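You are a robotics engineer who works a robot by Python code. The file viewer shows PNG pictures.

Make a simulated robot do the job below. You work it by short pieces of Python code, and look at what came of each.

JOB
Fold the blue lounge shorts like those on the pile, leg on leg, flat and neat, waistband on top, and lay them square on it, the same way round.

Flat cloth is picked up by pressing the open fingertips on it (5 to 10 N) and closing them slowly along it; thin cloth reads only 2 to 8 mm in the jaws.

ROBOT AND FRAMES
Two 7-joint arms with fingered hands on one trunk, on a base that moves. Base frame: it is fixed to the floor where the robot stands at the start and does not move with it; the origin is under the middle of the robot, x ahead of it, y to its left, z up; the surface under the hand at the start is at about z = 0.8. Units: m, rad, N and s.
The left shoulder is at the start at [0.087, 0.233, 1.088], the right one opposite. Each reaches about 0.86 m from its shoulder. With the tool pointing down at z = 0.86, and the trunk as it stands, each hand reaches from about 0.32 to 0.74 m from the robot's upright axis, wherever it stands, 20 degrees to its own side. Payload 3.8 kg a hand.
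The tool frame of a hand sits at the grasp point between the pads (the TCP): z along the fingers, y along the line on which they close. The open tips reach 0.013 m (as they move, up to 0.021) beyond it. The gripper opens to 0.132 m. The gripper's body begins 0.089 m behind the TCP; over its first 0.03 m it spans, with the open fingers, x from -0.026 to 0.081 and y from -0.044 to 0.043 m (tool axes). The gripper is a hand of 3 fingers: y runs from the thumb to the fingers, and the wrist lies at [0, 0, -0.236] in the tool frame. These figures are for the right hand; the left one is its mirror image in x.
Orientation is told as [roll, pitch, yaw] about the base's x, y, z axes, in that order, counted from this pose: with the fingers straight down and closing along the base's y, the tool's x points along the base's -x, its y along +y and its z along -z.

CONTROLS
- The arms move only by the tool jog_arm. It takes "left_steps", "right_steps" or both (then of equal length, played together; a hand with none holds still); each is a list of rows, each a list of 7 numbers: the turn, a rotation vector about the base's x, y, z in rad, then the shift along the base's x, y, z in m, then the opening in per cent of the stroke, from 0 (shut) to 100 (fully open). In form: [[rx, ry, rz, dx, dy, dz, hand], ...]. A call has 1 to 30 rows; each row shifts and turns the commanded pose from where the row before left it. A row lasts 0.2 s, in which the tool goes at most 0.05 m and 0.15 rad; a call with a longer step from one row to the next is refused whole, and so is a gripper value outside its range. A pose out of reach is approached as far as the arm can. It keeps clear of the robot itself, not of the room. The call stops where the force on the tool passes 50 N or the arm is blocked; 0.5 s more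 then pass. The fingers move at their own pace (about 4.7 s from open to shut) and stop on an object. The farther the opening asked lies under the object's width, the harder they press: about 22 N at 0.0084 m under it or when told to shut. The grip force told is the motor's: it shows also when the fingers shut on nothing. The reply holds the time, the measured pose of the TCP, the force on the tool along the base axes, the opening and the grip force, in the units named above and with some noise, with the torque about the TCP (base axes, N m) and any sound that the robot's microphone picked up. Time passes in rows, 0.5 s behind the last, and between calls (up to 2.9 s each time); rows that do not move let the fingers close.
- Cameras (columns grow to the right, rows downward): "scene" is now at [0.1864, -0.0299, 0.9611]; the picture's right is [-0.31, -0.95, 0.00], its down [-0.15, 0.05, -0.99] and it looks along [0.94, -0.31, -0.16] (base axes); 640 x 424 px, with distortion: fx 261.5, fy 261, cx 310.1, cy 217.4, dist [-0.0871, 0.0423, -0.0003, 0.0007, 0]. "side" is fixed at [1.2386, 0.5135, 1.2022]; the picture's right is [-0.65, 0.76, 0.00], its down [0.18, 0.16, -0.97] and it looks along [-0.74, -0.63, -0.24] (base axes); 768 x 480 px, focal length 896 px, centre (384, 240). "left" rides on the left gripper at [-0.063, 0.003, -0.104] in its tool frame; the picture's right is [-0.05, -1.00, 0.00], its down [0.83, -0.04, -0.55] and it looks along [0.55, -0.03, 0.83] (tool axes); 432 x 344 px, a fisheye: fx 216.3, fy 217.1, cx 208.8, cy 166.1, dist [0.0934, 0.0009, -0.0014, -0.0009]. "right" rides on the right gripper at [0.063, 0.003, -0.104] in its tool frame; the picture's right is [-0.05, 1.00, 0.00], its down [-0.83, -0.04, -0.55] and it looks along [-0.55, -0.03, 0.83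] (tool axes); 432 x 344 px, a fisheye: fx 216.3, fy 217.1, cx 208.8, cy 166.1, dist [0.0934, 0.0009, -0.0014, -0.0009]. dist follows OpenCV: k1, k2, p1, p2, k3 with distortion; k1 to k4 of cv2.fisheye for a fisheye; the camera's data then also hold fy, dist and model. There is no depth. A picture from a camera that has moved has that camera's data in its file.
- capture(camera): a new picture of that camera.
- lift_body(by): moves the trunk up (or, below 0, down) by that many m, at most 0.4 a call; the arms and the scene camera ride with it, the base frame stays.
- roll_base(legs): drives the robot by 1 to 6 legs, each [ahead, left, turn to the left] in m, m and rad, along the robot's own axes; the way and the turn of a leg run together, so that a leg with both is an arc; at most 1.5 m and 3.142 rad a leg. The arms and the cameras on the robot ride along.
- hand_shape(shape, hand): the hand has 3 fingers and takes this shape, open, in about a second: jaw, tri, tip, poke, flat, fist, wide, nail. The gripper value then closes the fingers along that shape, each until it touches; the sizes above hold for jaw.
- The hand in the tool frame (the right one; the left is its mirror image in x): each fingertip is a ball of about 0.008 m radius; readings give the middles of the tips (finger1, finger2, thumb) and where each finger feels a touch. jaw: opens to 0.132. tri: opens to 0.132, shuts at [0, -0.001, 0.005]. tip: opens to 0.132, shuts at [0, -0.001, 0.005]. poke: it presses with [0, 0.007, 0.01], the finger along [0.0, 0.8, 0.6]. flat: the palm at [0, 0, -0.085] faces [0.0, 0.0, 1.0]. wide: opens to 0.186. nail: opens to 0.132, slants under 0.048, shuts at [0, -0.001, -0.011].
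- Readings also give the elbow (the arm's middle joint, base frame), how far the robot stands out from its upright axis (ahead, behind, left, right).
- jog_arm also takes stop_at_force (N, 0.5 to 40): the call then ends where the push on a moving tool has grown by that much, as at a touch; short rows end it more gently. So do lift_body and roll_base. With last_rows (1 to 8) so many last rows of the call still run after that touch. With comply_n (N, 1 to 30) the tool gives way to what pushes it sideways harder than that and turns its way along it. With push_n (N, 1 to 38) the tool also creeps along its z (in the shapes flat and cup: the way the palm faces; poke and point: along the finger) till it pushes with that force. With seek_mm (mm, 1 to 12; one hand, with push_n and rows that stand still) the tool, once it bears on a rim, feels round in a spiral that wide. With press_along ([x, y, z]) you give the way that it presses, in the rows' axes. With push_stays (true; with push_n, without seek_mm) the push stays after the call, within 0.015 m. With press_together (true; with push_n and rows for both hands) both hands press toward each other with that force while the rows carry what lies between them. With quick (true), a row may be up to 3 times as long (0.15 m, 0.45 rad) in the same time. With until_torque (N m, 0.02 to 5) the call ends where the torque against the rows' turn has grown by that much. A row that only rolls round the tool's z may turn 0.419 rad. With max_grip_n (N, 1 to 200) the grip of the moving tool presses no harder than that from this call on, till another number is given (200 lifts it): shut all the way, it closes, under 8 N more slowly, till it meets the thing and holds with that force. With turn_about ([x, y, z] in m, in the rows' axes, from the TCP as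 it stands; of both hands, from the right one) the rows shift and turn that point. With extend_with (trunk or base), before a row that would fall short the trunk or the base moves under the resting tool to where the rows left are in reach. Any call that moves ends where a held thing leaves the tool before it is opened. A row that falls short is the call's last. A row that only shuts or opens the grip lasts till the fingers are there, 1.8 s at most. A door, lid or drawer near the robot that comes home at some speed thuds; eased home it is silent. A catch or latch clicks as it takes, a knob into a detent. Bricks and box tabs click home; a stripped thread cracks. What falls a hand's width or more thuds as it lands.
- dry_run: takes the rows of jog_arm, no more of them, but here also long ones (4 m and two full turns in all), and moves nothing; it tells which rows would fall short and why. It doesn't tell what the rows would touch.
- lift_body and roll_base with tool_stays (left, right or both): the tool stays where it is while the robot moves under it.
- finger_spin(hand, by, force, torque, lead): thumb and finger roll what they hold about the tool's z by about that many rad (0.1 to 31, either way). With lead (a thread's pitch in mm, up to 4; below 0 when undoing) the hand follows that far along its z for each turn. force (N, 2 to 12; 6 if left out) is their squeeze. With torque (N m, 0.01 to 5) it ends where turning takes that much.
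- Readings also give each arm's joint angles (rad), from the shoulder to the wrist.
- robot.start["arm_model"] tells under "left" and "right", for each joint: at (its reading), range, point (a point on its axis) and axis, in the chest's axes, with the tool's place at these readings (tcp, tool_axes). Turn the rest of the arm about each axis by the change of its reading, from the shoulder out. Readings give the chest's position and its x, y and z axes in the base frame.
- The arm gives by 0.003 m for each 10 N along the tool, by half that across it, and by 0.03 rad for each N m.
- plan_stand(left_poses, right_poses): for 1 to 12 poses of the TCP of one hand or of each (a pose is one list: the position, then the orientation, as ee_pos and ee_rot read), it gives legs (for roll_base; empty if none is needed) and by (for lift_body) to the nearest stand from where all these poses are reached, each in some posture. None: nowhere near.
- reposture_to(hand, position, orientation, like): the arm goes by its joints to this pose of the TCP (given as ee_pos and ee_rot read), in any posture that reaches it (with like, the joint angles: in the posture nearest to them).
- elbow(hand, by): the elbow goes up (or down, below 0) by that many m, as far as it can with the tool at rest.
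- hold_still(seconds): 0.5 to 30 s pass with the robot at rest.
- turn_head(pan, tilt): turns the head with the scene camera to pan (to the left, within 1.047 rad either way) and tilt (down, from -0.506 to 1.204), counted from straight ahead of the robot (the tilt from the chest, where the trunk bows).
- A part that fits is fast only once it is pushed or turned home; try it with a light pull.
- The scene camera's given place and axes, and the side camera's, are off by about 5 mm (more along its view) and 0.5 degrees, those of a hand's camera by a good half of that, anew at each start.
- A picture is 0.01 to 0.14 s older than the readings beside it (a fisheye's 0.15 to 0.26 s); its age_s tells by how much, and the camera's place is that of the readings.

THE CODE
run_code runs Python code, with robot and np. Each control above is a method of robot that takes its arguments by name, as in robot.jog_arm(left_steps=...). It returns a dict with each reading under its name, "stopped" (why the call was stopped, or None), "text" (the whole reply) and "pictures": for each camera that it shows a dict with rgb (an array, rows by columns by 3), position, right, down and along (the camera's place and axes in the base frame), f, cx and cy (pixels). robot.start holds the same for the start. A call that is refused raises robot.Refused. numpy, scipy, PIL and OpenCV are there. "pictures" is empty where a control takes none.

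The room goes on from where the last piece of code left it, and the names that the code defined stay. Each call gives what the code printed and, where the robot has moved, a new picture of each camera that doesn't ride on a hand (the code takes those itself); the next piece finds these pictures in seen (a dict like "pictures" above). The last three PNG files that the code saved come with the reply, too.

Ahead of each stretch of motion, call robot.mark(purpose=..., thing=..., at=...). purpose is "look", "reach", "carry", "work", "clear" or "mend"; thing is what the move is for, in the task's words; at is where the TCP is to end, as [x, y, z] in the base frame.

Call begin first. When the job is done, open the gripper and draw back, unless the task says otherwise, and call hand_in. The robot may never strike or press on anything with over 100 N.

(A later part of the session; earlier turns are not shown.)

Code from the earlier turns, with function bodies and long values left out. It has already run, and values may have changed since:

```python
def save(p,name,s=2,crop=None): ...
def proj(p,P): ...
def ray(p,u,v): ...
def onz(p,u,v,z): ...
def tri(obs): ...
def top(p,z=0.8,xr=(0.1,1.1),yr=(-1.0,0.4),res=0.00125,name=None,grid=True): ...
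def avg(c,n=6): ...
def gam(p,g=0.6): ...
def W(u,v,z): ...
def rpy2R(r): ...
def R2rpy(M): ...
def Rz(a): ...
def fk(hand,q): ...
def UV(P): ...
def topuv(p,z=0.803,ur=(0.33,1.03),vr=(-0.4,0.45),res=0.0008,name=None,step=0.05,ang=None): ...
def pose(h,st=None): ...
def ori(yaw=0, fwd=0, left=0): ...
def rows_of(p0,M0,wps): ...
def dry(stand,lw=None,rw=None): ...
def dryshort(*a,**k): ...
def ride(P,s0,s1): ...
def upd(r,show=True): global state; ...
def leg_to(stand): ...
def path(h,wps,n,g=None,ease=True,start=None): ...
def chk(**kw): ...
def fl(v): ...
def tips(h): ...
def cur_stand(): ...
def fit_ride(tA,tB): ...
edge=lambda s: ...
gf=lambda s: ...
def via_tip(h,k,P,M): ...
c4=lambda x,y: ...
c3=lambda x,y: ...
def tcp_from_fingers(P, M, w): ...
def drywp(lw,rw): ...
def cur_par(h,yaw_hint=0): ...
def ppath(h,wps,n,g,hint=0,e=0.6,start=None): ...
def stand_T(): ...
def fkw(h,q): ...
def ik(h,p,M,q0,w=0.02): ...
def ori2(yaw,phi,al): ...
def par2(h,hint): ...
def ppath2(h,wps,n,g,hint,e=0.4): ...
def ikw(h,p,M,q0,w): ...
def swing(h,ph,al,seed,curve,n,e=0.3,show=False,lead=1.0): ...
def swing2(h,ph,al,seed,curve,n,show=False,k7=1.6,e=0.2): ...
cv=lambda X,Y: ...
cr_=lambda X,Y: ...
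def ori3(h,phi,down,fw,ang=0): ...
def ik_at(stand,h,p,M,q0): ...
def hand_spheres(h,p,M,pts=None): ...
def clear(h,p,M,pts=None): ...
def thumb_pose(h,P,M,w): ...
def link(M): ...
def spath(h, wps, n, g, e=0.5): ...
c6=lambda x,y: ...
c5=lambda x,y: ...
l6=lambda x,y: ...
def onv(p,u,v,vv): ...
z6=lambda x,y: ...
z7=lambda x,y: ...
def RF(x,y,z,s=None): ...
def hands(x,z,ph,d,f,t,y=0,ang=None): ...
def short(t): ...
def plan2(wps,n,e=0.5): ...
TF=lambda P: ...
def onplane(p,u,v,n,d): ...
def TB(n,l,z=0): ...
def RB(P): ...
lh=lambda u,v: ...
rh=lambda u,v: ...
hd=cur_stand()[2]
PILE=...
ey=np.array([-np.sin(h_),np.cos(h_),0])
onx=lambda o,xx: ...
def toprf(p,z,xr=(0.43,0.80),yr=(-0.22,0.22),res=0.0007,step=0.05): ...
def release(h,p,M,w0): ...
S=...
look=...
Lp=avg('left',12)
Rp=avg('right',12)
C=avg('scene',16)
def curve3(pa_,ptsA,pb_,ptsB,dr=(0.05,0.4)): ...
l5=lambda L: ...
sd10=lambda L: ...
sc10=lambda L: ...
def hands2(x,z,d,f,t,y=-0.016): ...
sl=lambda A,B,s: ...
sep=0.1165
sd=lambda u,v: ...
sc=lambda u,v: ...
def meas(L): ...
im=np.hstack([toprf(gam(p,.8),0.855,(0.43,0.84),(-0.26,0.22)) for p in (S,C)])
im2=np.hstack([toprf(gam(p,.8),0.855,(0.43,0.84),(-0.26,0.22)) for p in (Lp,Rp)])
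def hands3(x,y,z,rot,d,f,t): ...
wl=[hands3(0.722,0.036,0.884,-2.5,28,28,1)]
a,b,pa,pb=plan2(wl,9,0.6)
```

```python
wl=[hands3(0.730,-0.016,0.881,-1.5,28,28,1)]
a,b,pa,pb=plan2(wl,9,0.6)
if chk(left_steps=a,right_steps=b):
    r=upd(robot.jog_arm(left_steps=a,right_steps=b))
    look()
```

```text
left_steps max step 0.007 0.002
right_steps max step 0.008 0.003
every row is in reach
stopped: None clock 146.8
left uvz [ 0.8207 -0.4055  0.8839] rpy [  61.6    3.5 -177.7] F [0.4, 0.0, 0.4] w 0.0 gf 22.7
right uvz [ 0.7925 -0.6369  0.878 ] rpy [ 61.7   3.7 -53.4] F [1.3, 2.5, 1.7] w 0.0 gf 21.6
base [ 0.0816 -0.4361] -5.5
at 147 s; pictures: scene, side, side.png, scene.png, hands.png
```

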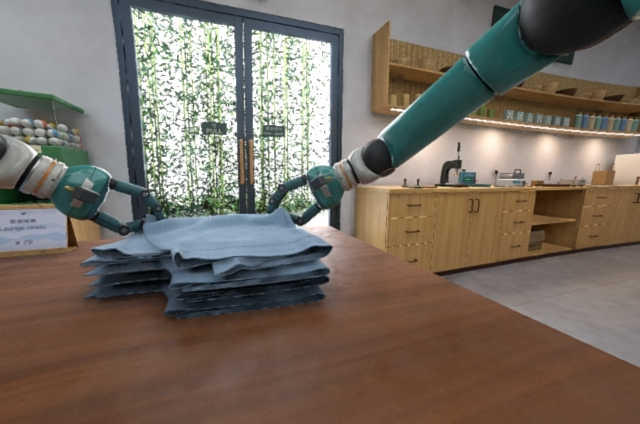

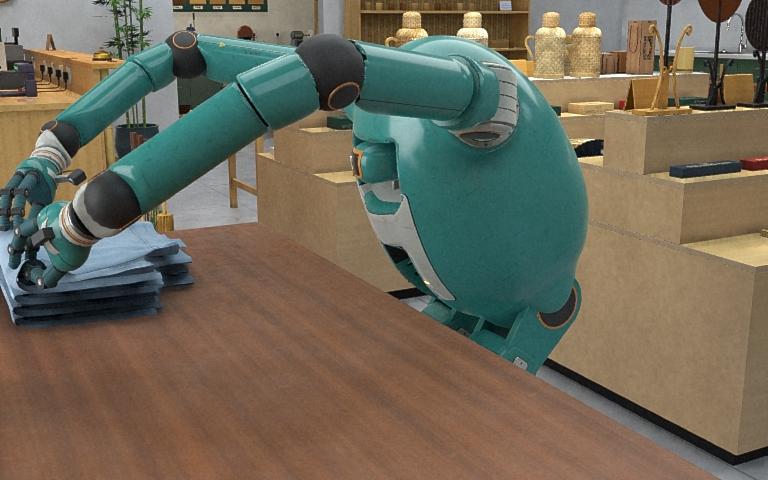

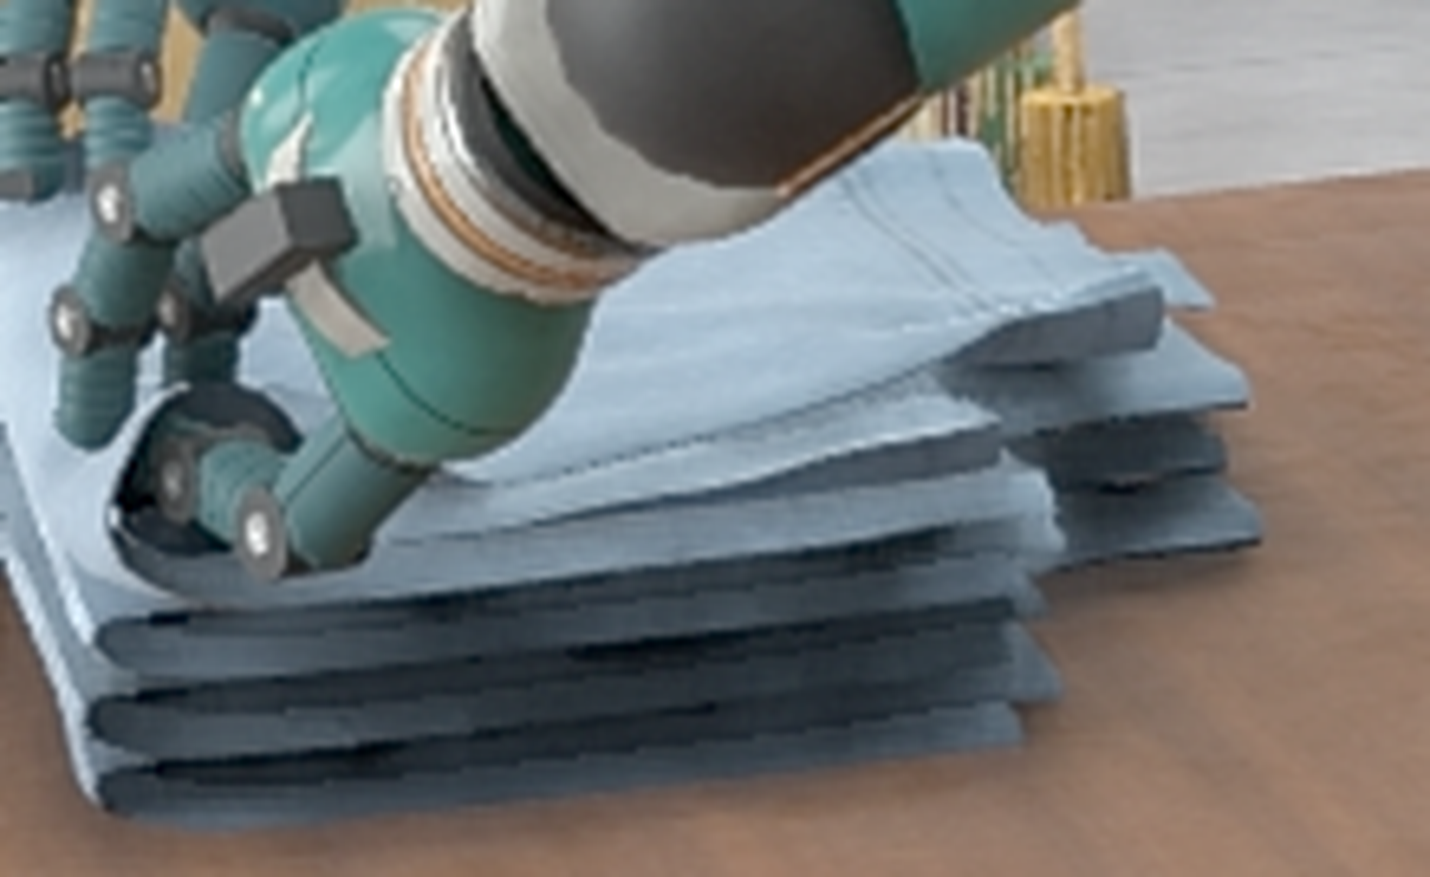

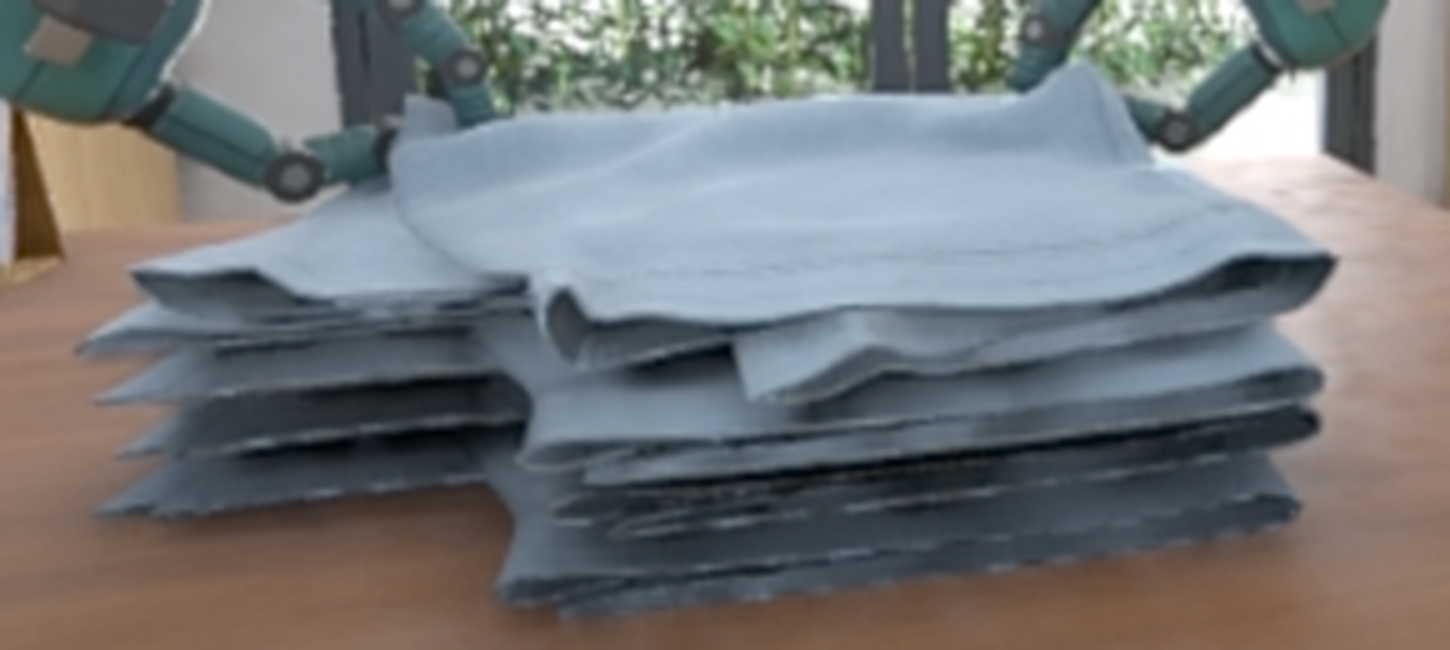

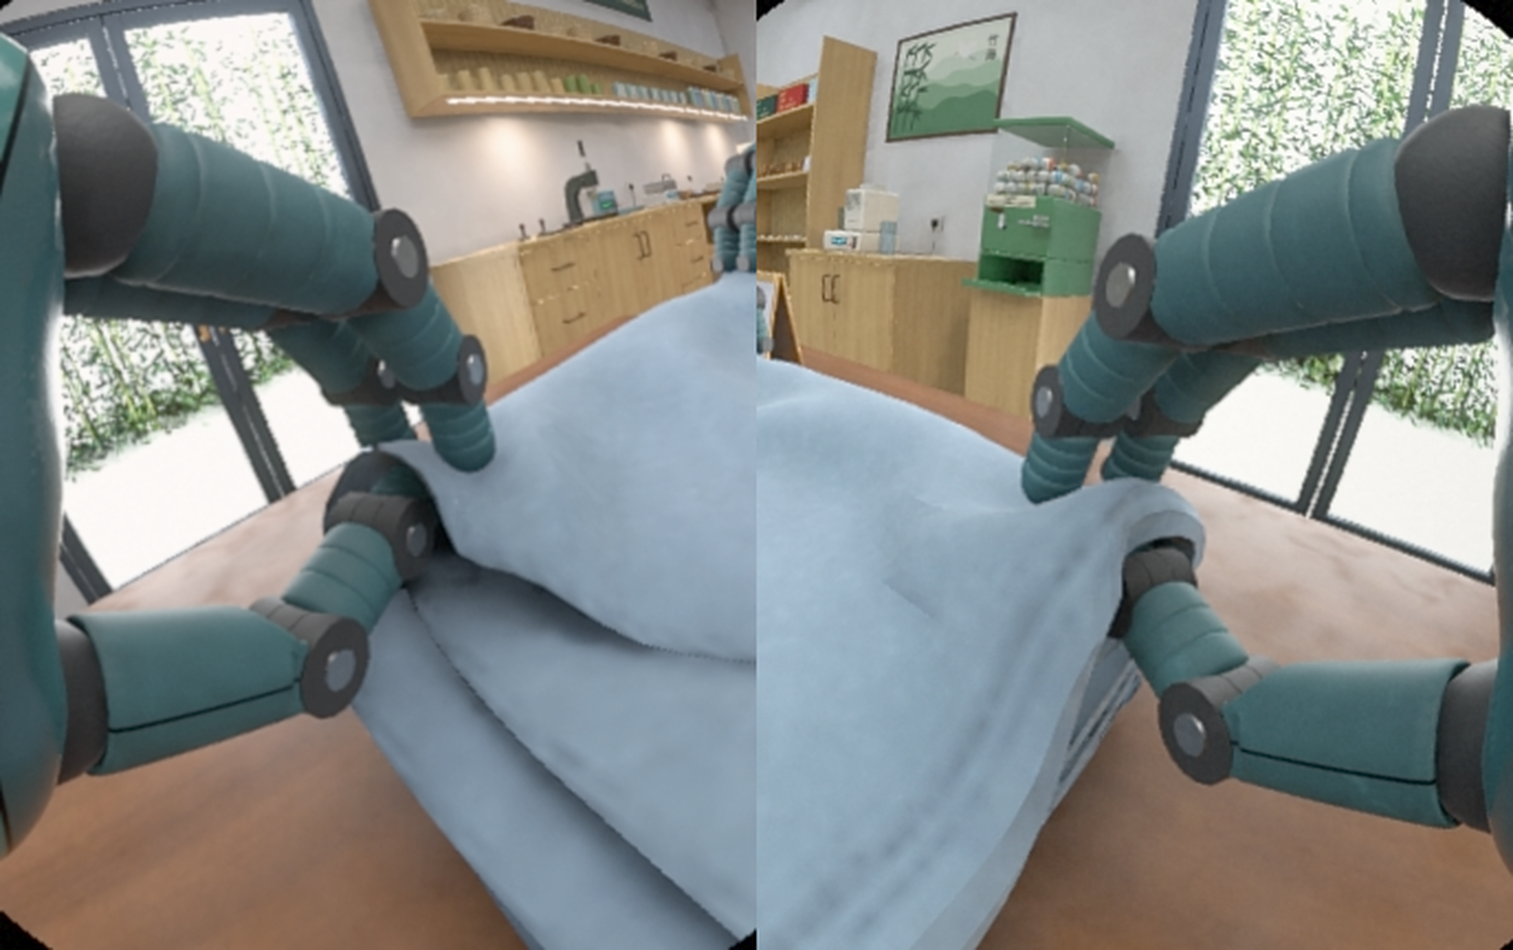

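```python
meas([('outer waist L',[sd(1155,275),sc(563,288)]),('inner waist L',[sd(1213,303),sc(750,400)]),('waist R',[sd(978,142),sc(1333,258)]),('inner hem',[sd(998,420),sc(132,272)]),('outer hem',[sd(1045,518),sc(77,350)])])
def release2(h,ztip,out=0.052,g=30):
    sg=1 if h=='left' else -1
    p,M=pose(h);T0=tips(h)[2];res=[]
    ws=[0.008,0.012,0.017,0.022,0.027,0.032,0.037,0.0396,0.0396,0.0396,0.0396,0.0396,0.0396]
    ds=np.array([0,0,0,0,0.03,0.10,0.22,0.38,0.55,0.72,0.86,0.96,1.0])*out
    for i,(w,d) in enumerate(zip(ws,ds)):
        s=min(1,(i+1)/6);M2=sl(M,ori3(h,180+4*sg,37,28,hd),s)
        Tt=T0+sg*d*ey+[0,0,s*(ztip-T0[2])]
        res.append((thumb_pose(h,Tt,M2,w)[0],M2,min(g,14+4*i)))
    return res
rb=release2('right',0.859);b=rows_of(*pose('right'),rb)
print(RB(tips('right')[2]),RB(pose('right')[0]),[RB(q[0]) for q in rb[:3]])
if chk(right_steps=b):
    robot.mark(purpose="clear",thing="right end of the shorts' fold",at=[float(x) for x in rb[-1][0]])
    r=upd(robot.jog_arm(right_steps=b));look()
```

```text
outer waist L [0.5088 0.0305 0.8698] [(np.float64(-1.0), np.float64(-2.2)), (np.float64(-0.9), np.float64(3.1))]
inner waist L [ 0.4846 -0.0116  0.8488] [(np.float64(-0.6), np.float64(-1.0)), (np.float64(-0.4), np.float64(1.6))]
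waist R [ 0.5089 -0.1635  0.8623] [(np.float64(-0.5), np.float64(-1.4)), (np.float64(-0.3), np.float64(1.9))]
inner hem [0.57   0.1438 0.8676] [(np.float64(-0.7), np.float64(-1.2)), (np.float64(-0.6), np.float64(1.4))]
outer hem [0.5644 0.156  0.8488] [(np.float64(-1.1), np.float64(-1.7)), (np.float64(-1.1), np.float64(2.3))]
[ 0.7247 -0.1329  0.8649] [ 0.7268 -0.132   0.878 ] [array([ 0.7269, -0.1308,  0.8771]), array([ 0.7277, -0.1296,  0.8778]), array([ 0.7286, -0.1282,  0.8788])]
right_steps max step 0.009 0.026
every row is in reach
stopped: None clock 149.9
left uvz [ 0.8207 -0.4053  0.8839] rpy [  61.6    3.6 -177.7] F [0.1, -0.2, 0.2] w 0.0 gf 21.5
right uvz [ 0.7949 -0.6791  0.8842] rpy [ 53.3   3.4 -53.4] F [0.8, 1.3, 1.4] w 0.0399 gf 0.0
base [ 0.0816 -0.4361] -5.5
at 150 s; pictures: scene, side, side.png, scene.png, hands.png
```

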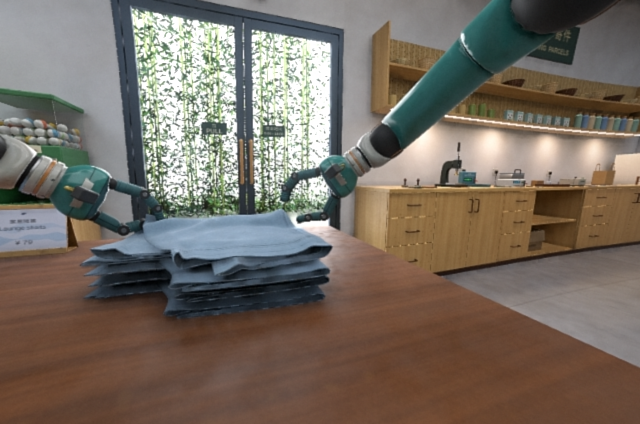

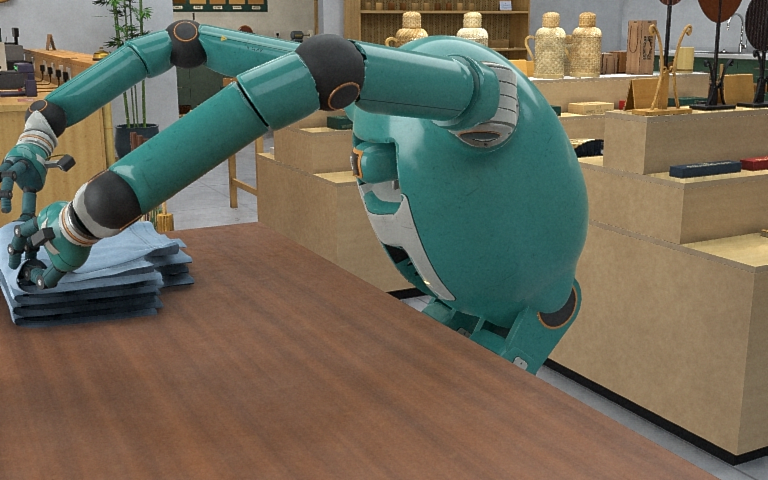

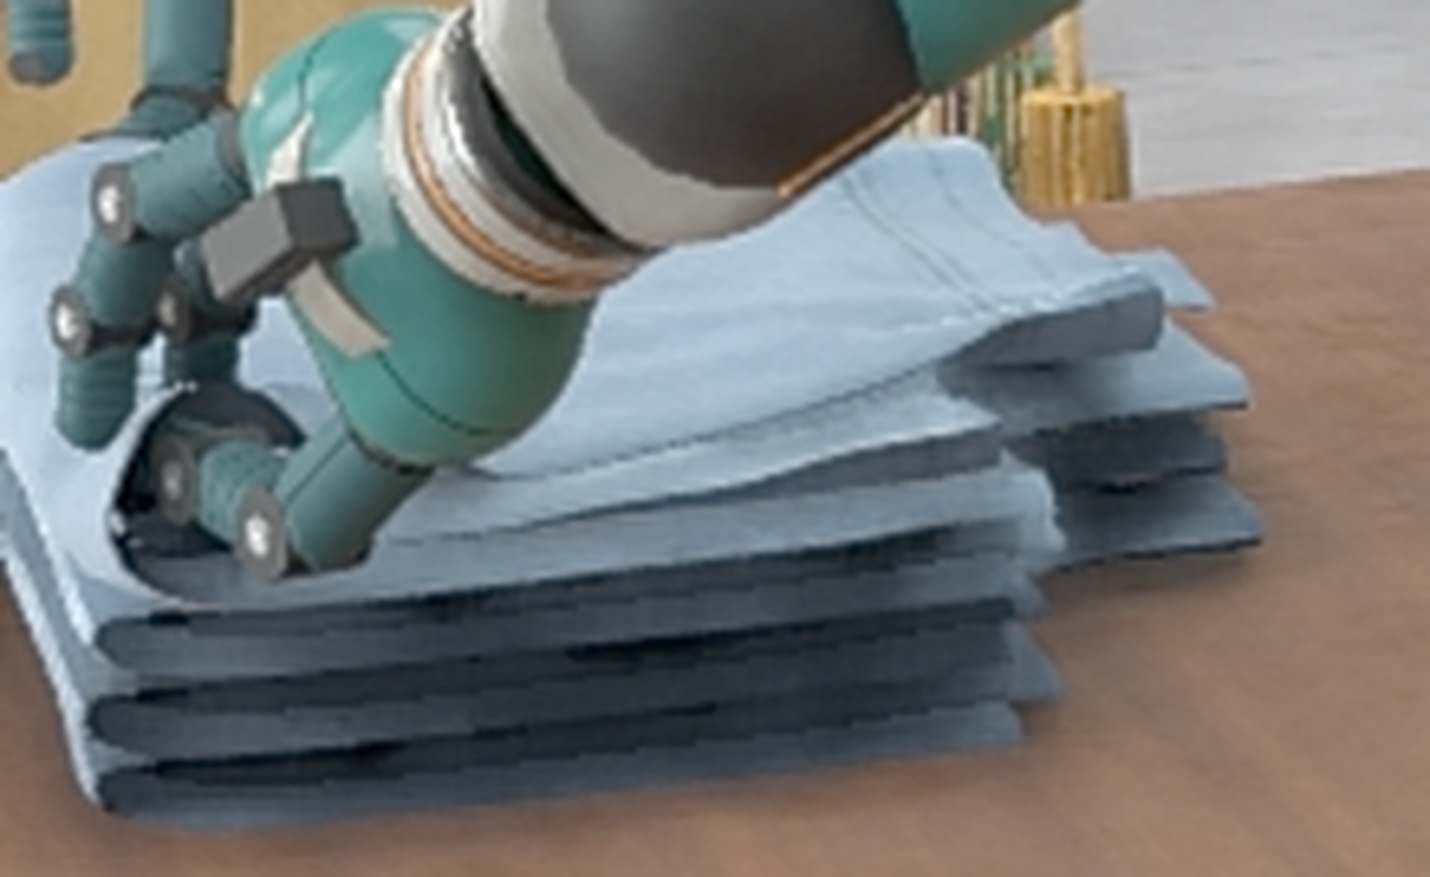

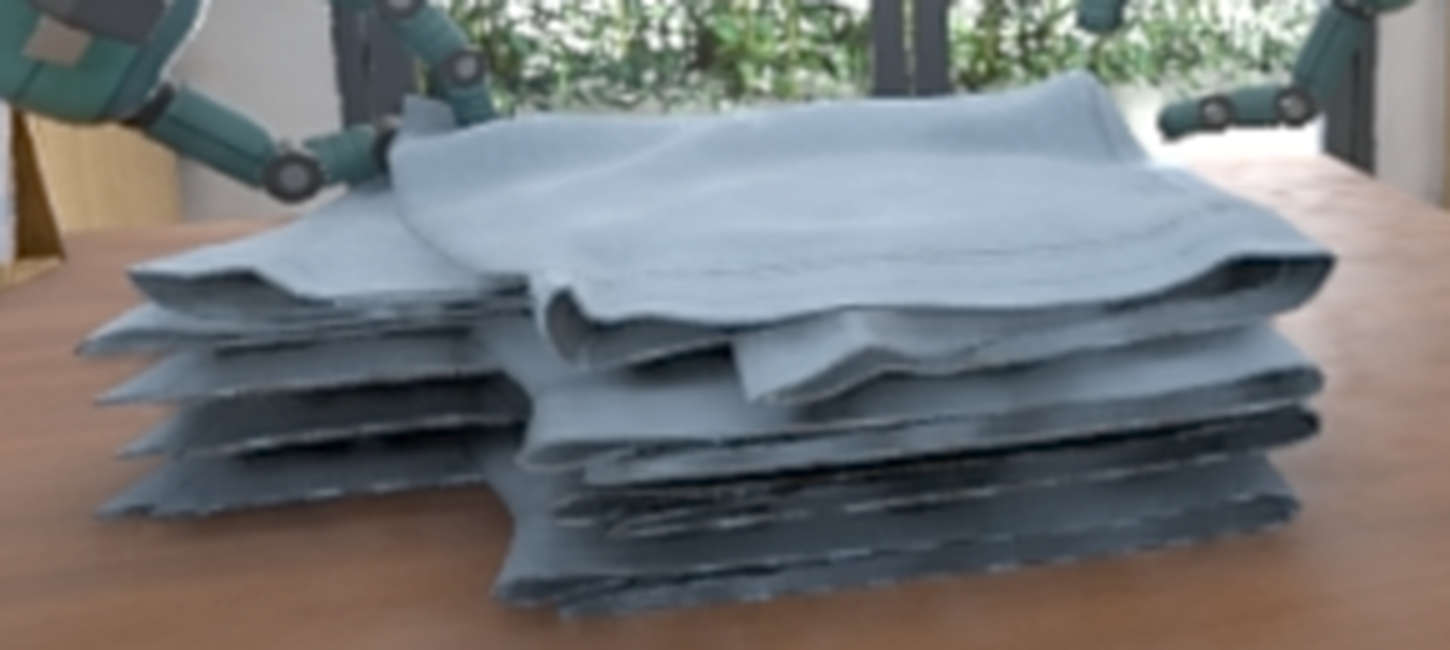

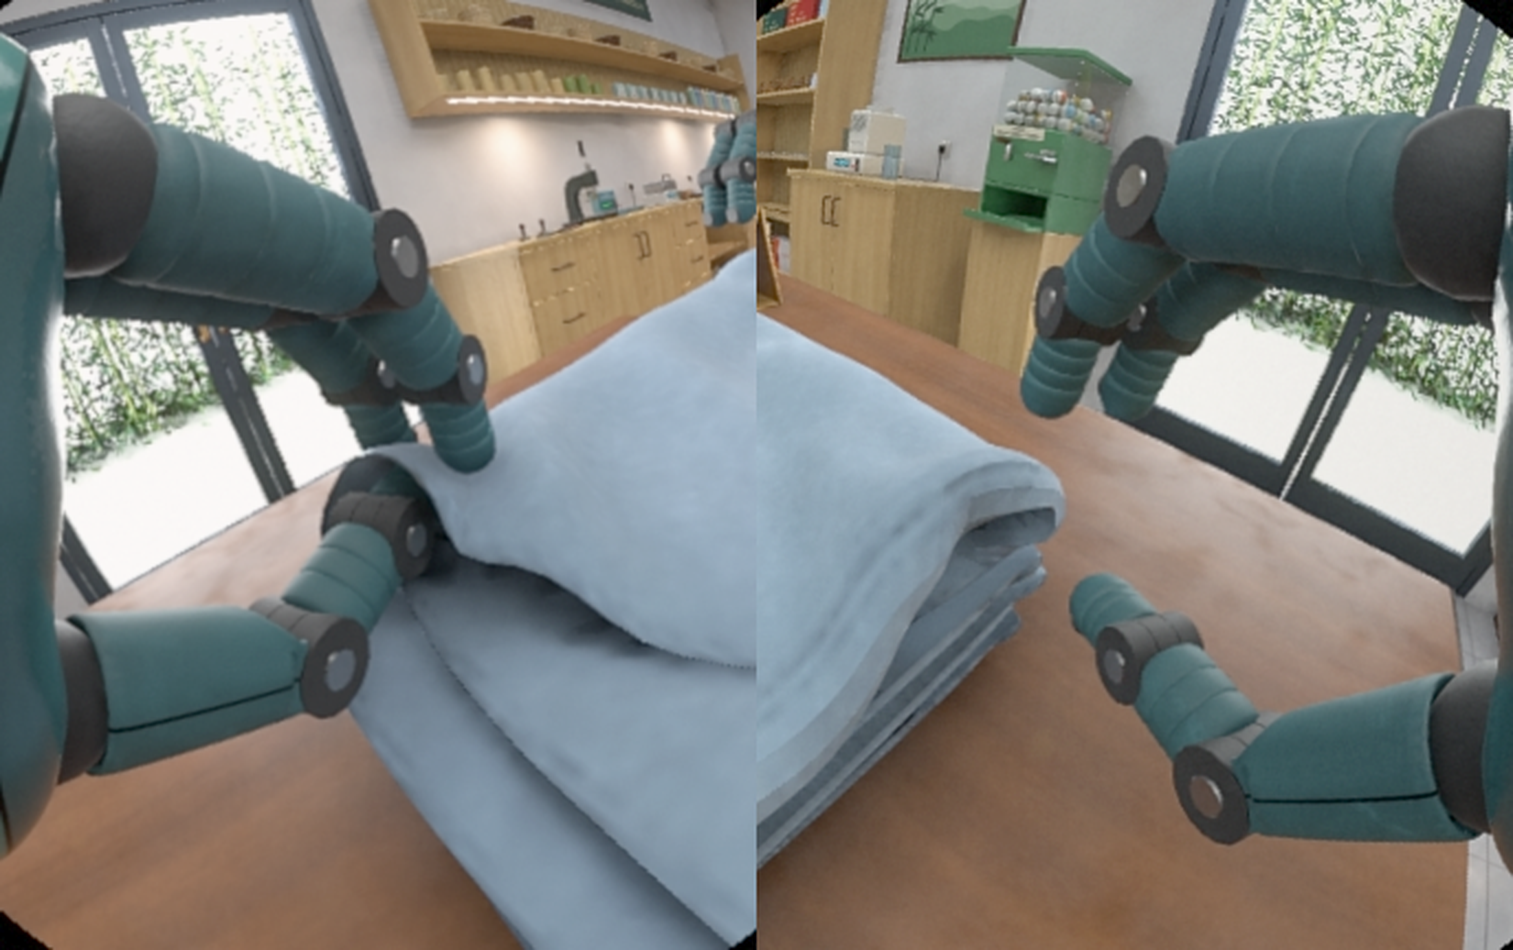

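```python
wR=0.0399;MR=ori3('right',176,34,28,hd)
tp=lambda h,x,y,z,M,w:(thumb_pose(h,RF(x,y,z),M,w)[0],M)
b,pb=spath('right',[(*tp('right',0.726,-0.178,0.893,MR,wR),0.35),(*tp('right',0.728,-0.140,0.905,MR,wR),0.7),(*tp('right',0.729,-0.116,0.890,MR,wR),1)],8,30,0.4)
robot.mark(purpose="work",thing="right end of the shorts' fold, pressed flat and held",at=[float(x) for x in tp('right',0.729,-0.116,0.856,MR,wR)[0]])
if chk(right_steps=b):
    r=upd(robot.jog_arm(right_steps=b),False)
    r=upd(robot.jog_arm(right_steps=[[0,0,0,0,0,-0.005,30]]*6+[[0,0,0,0,0,-0.0025,30]]*5,stop_at_force=3))
    print(RB(tips('right')[2]));look()
```

```text
right_steps max step 0.02 0.019
every row is in reach
stopped: stopped in row 9 (right hand): the force on the tool changed by as much as was asked; the commanded pose now lies on the row's line, as far along as the tool got clock 154.4
left uvz [ 0.8206 -0.4051  0.8839] rpy [  61.6    3.6 -177.7] F [0.4, 0.0, 0.1] w 0.0 gf 22.0
right uvz [ 0.8051 -0.611   0.8835] rpy [ 55.7   3.4 -53.3] F [0.6, 1.5, 4.3] w 0.0389 gf 0.0
base [ 0.0816 -0.4361] -5.5
[ 0.7289 -0.1154  0.8585]
at 154 s; pictures: scene, side, side.png, scene.png, hands.png
```

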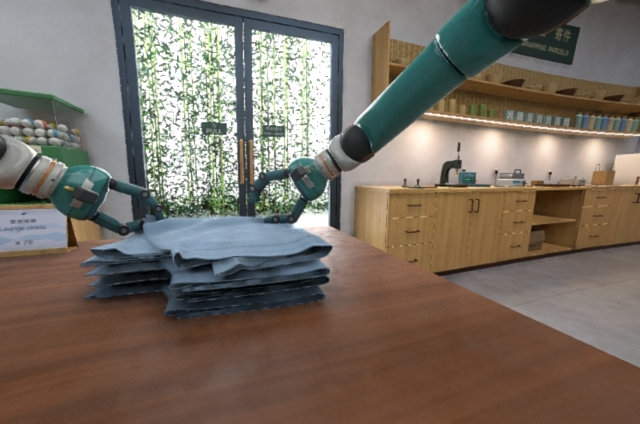

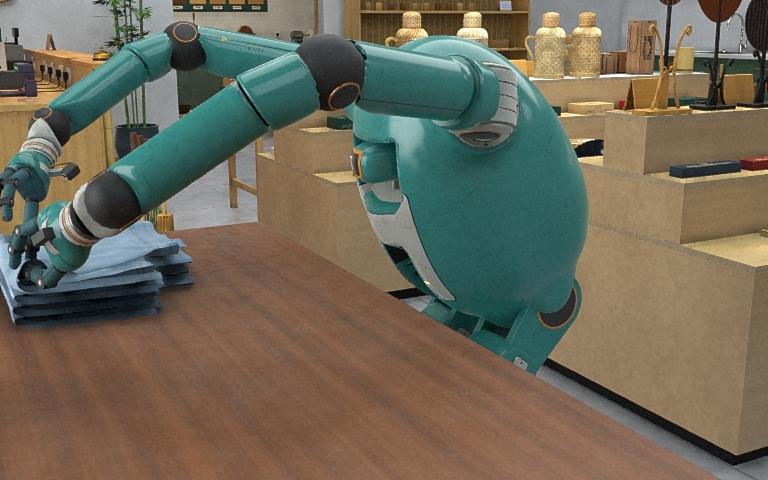

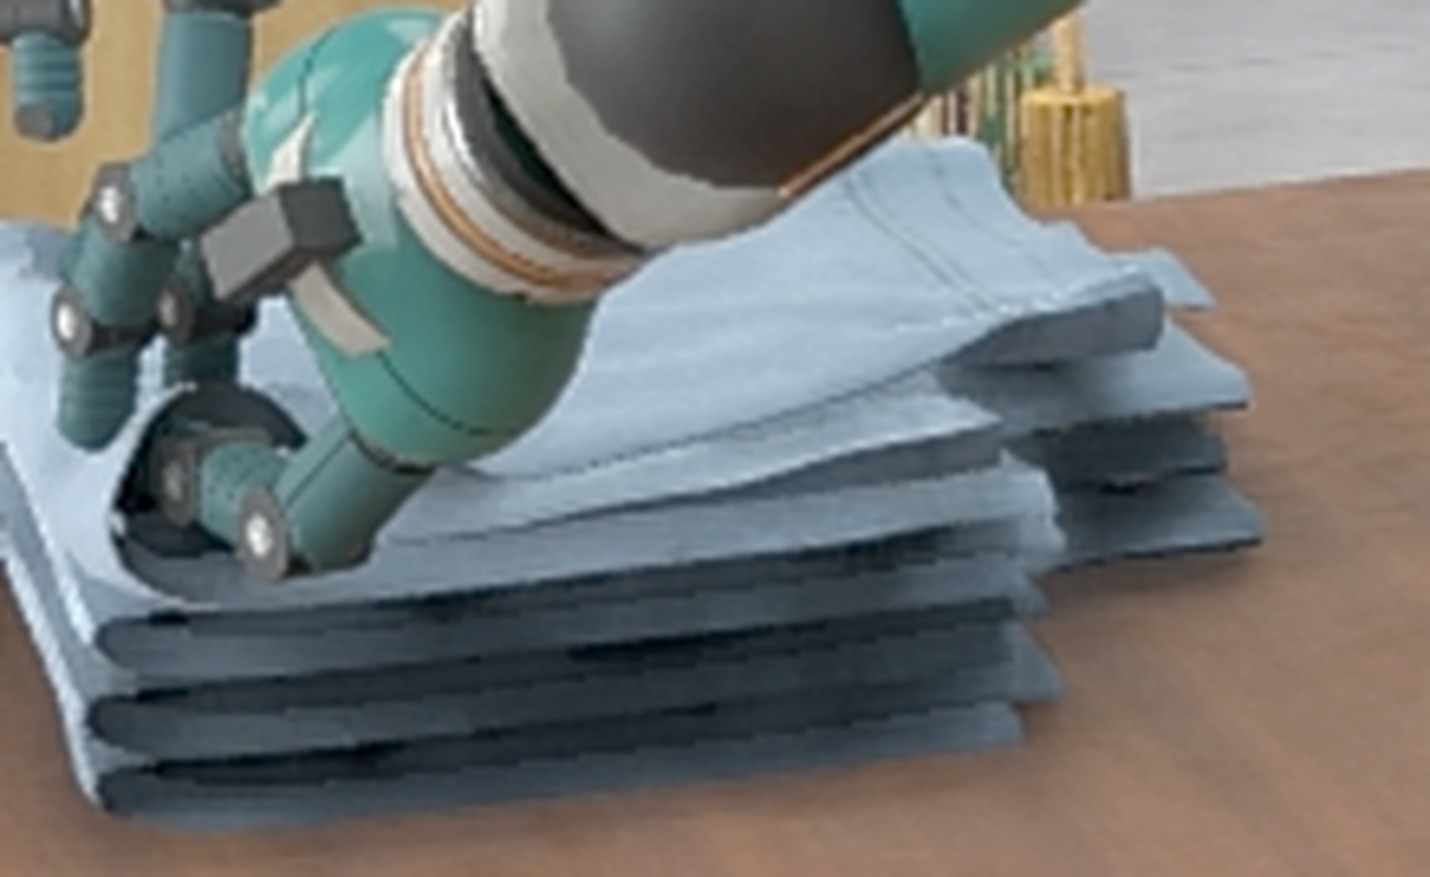

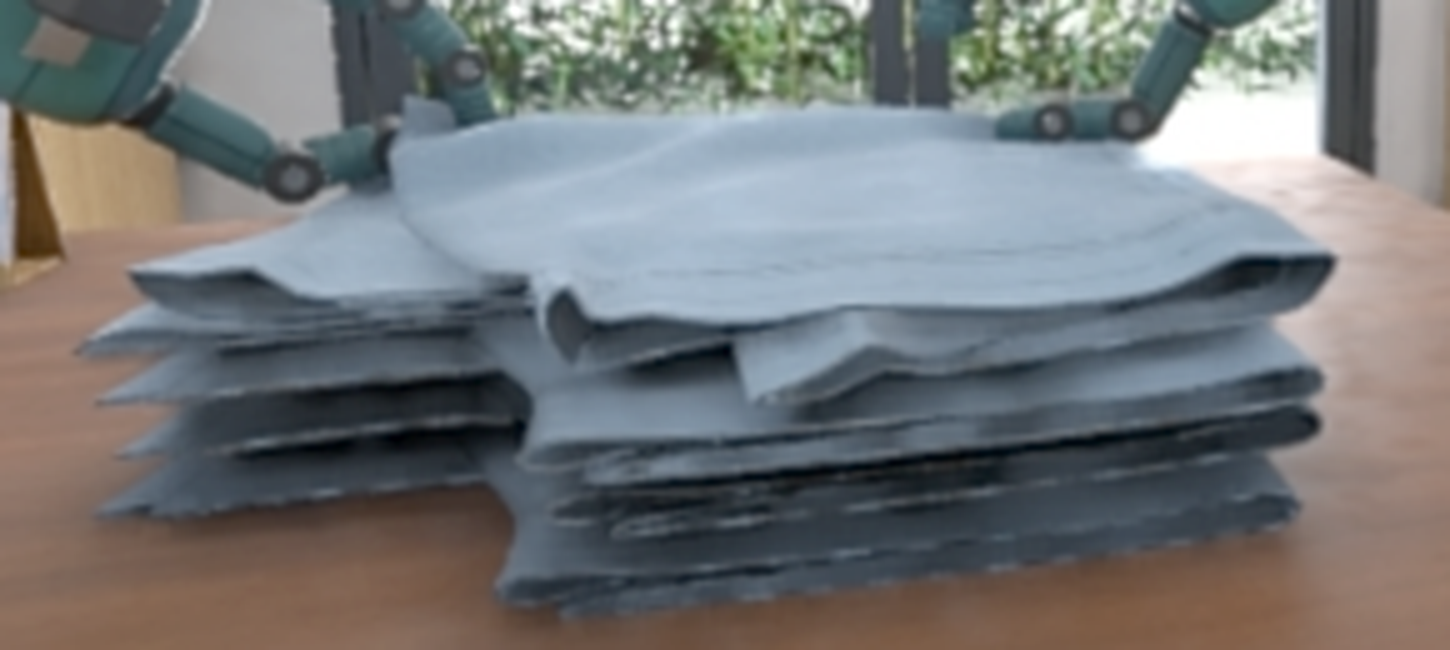

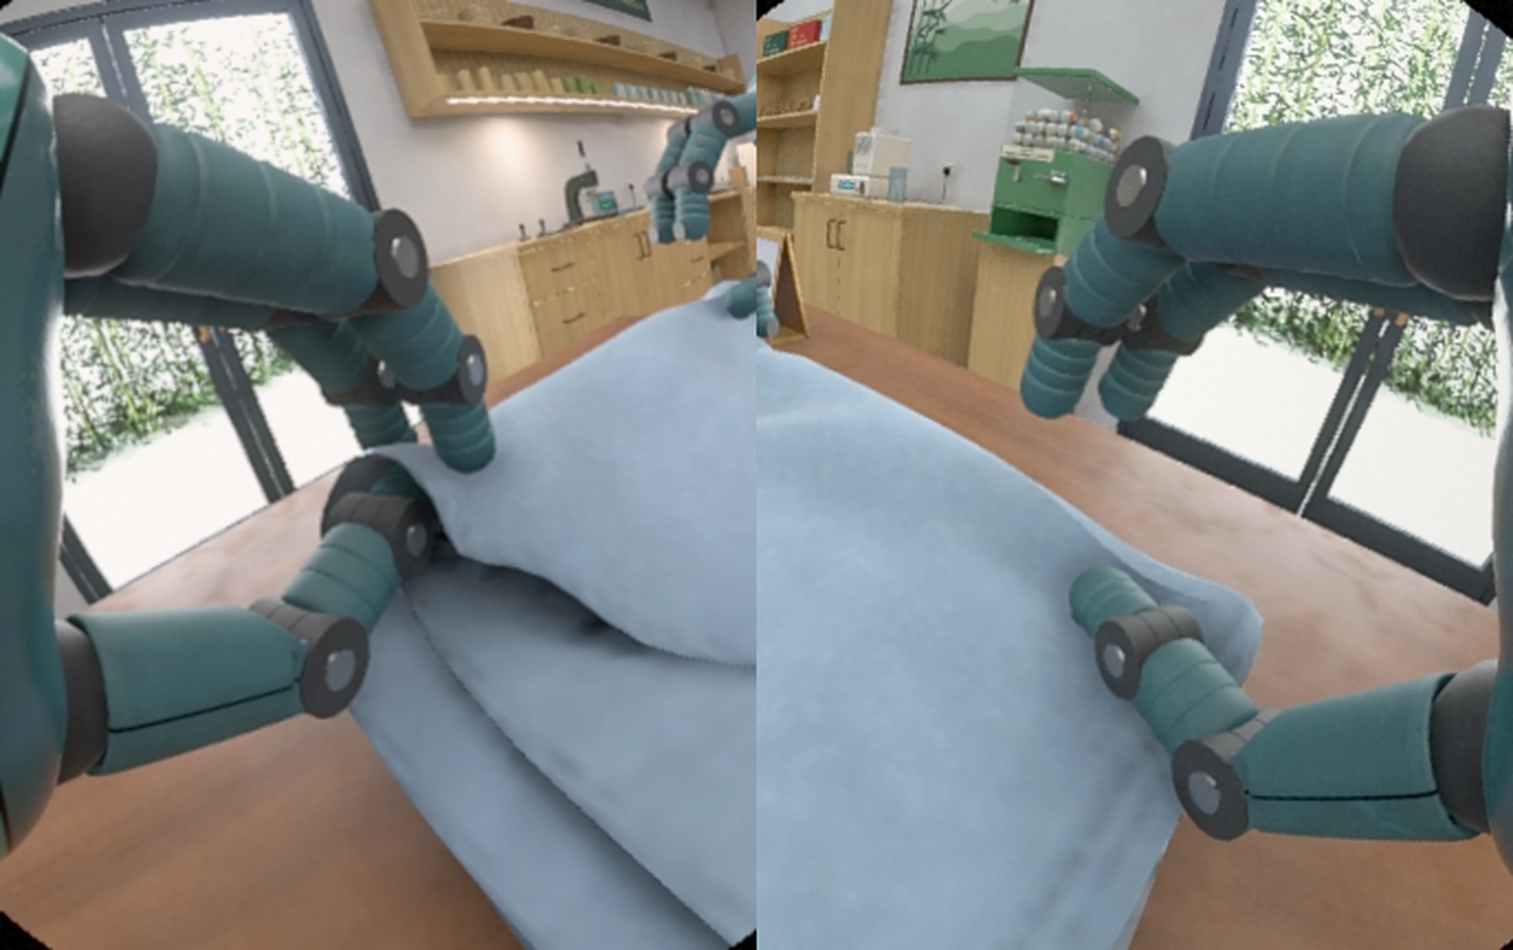

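```python
ra=release2('left',0.865,0.048);a=rows_of(*pose('left'),ra)
if chk(left_steps=a):
    robot.mark(purpose="clear",thing="left end of the shorts' fold",at=[float(x) for x in ra[-1][0]])
    r=upd(robot.jog_arm(left_steps=a));look()
```

```text
left_steps max step 0.008 0.025
every row is in reach
stopped: None clock 157.3
left uvz [ 0.8294 -0.3717  0.8907] rpy [  52.8    3.1 -177.4] F [0.3, -0.1, 0.0] w 0.0393 gf 0.0
right uvz [ 0.8053 -0.6105  0.884 ] rpy [ 55.8   3.4 -53.3] F [1.3, 1.9, 4.9] w 0.0413 gf 0.1
base [ 0.0816 -0.4361] -5.5
at 157 s; pictures: scene, side, side.png, scene.png, hands.png
```

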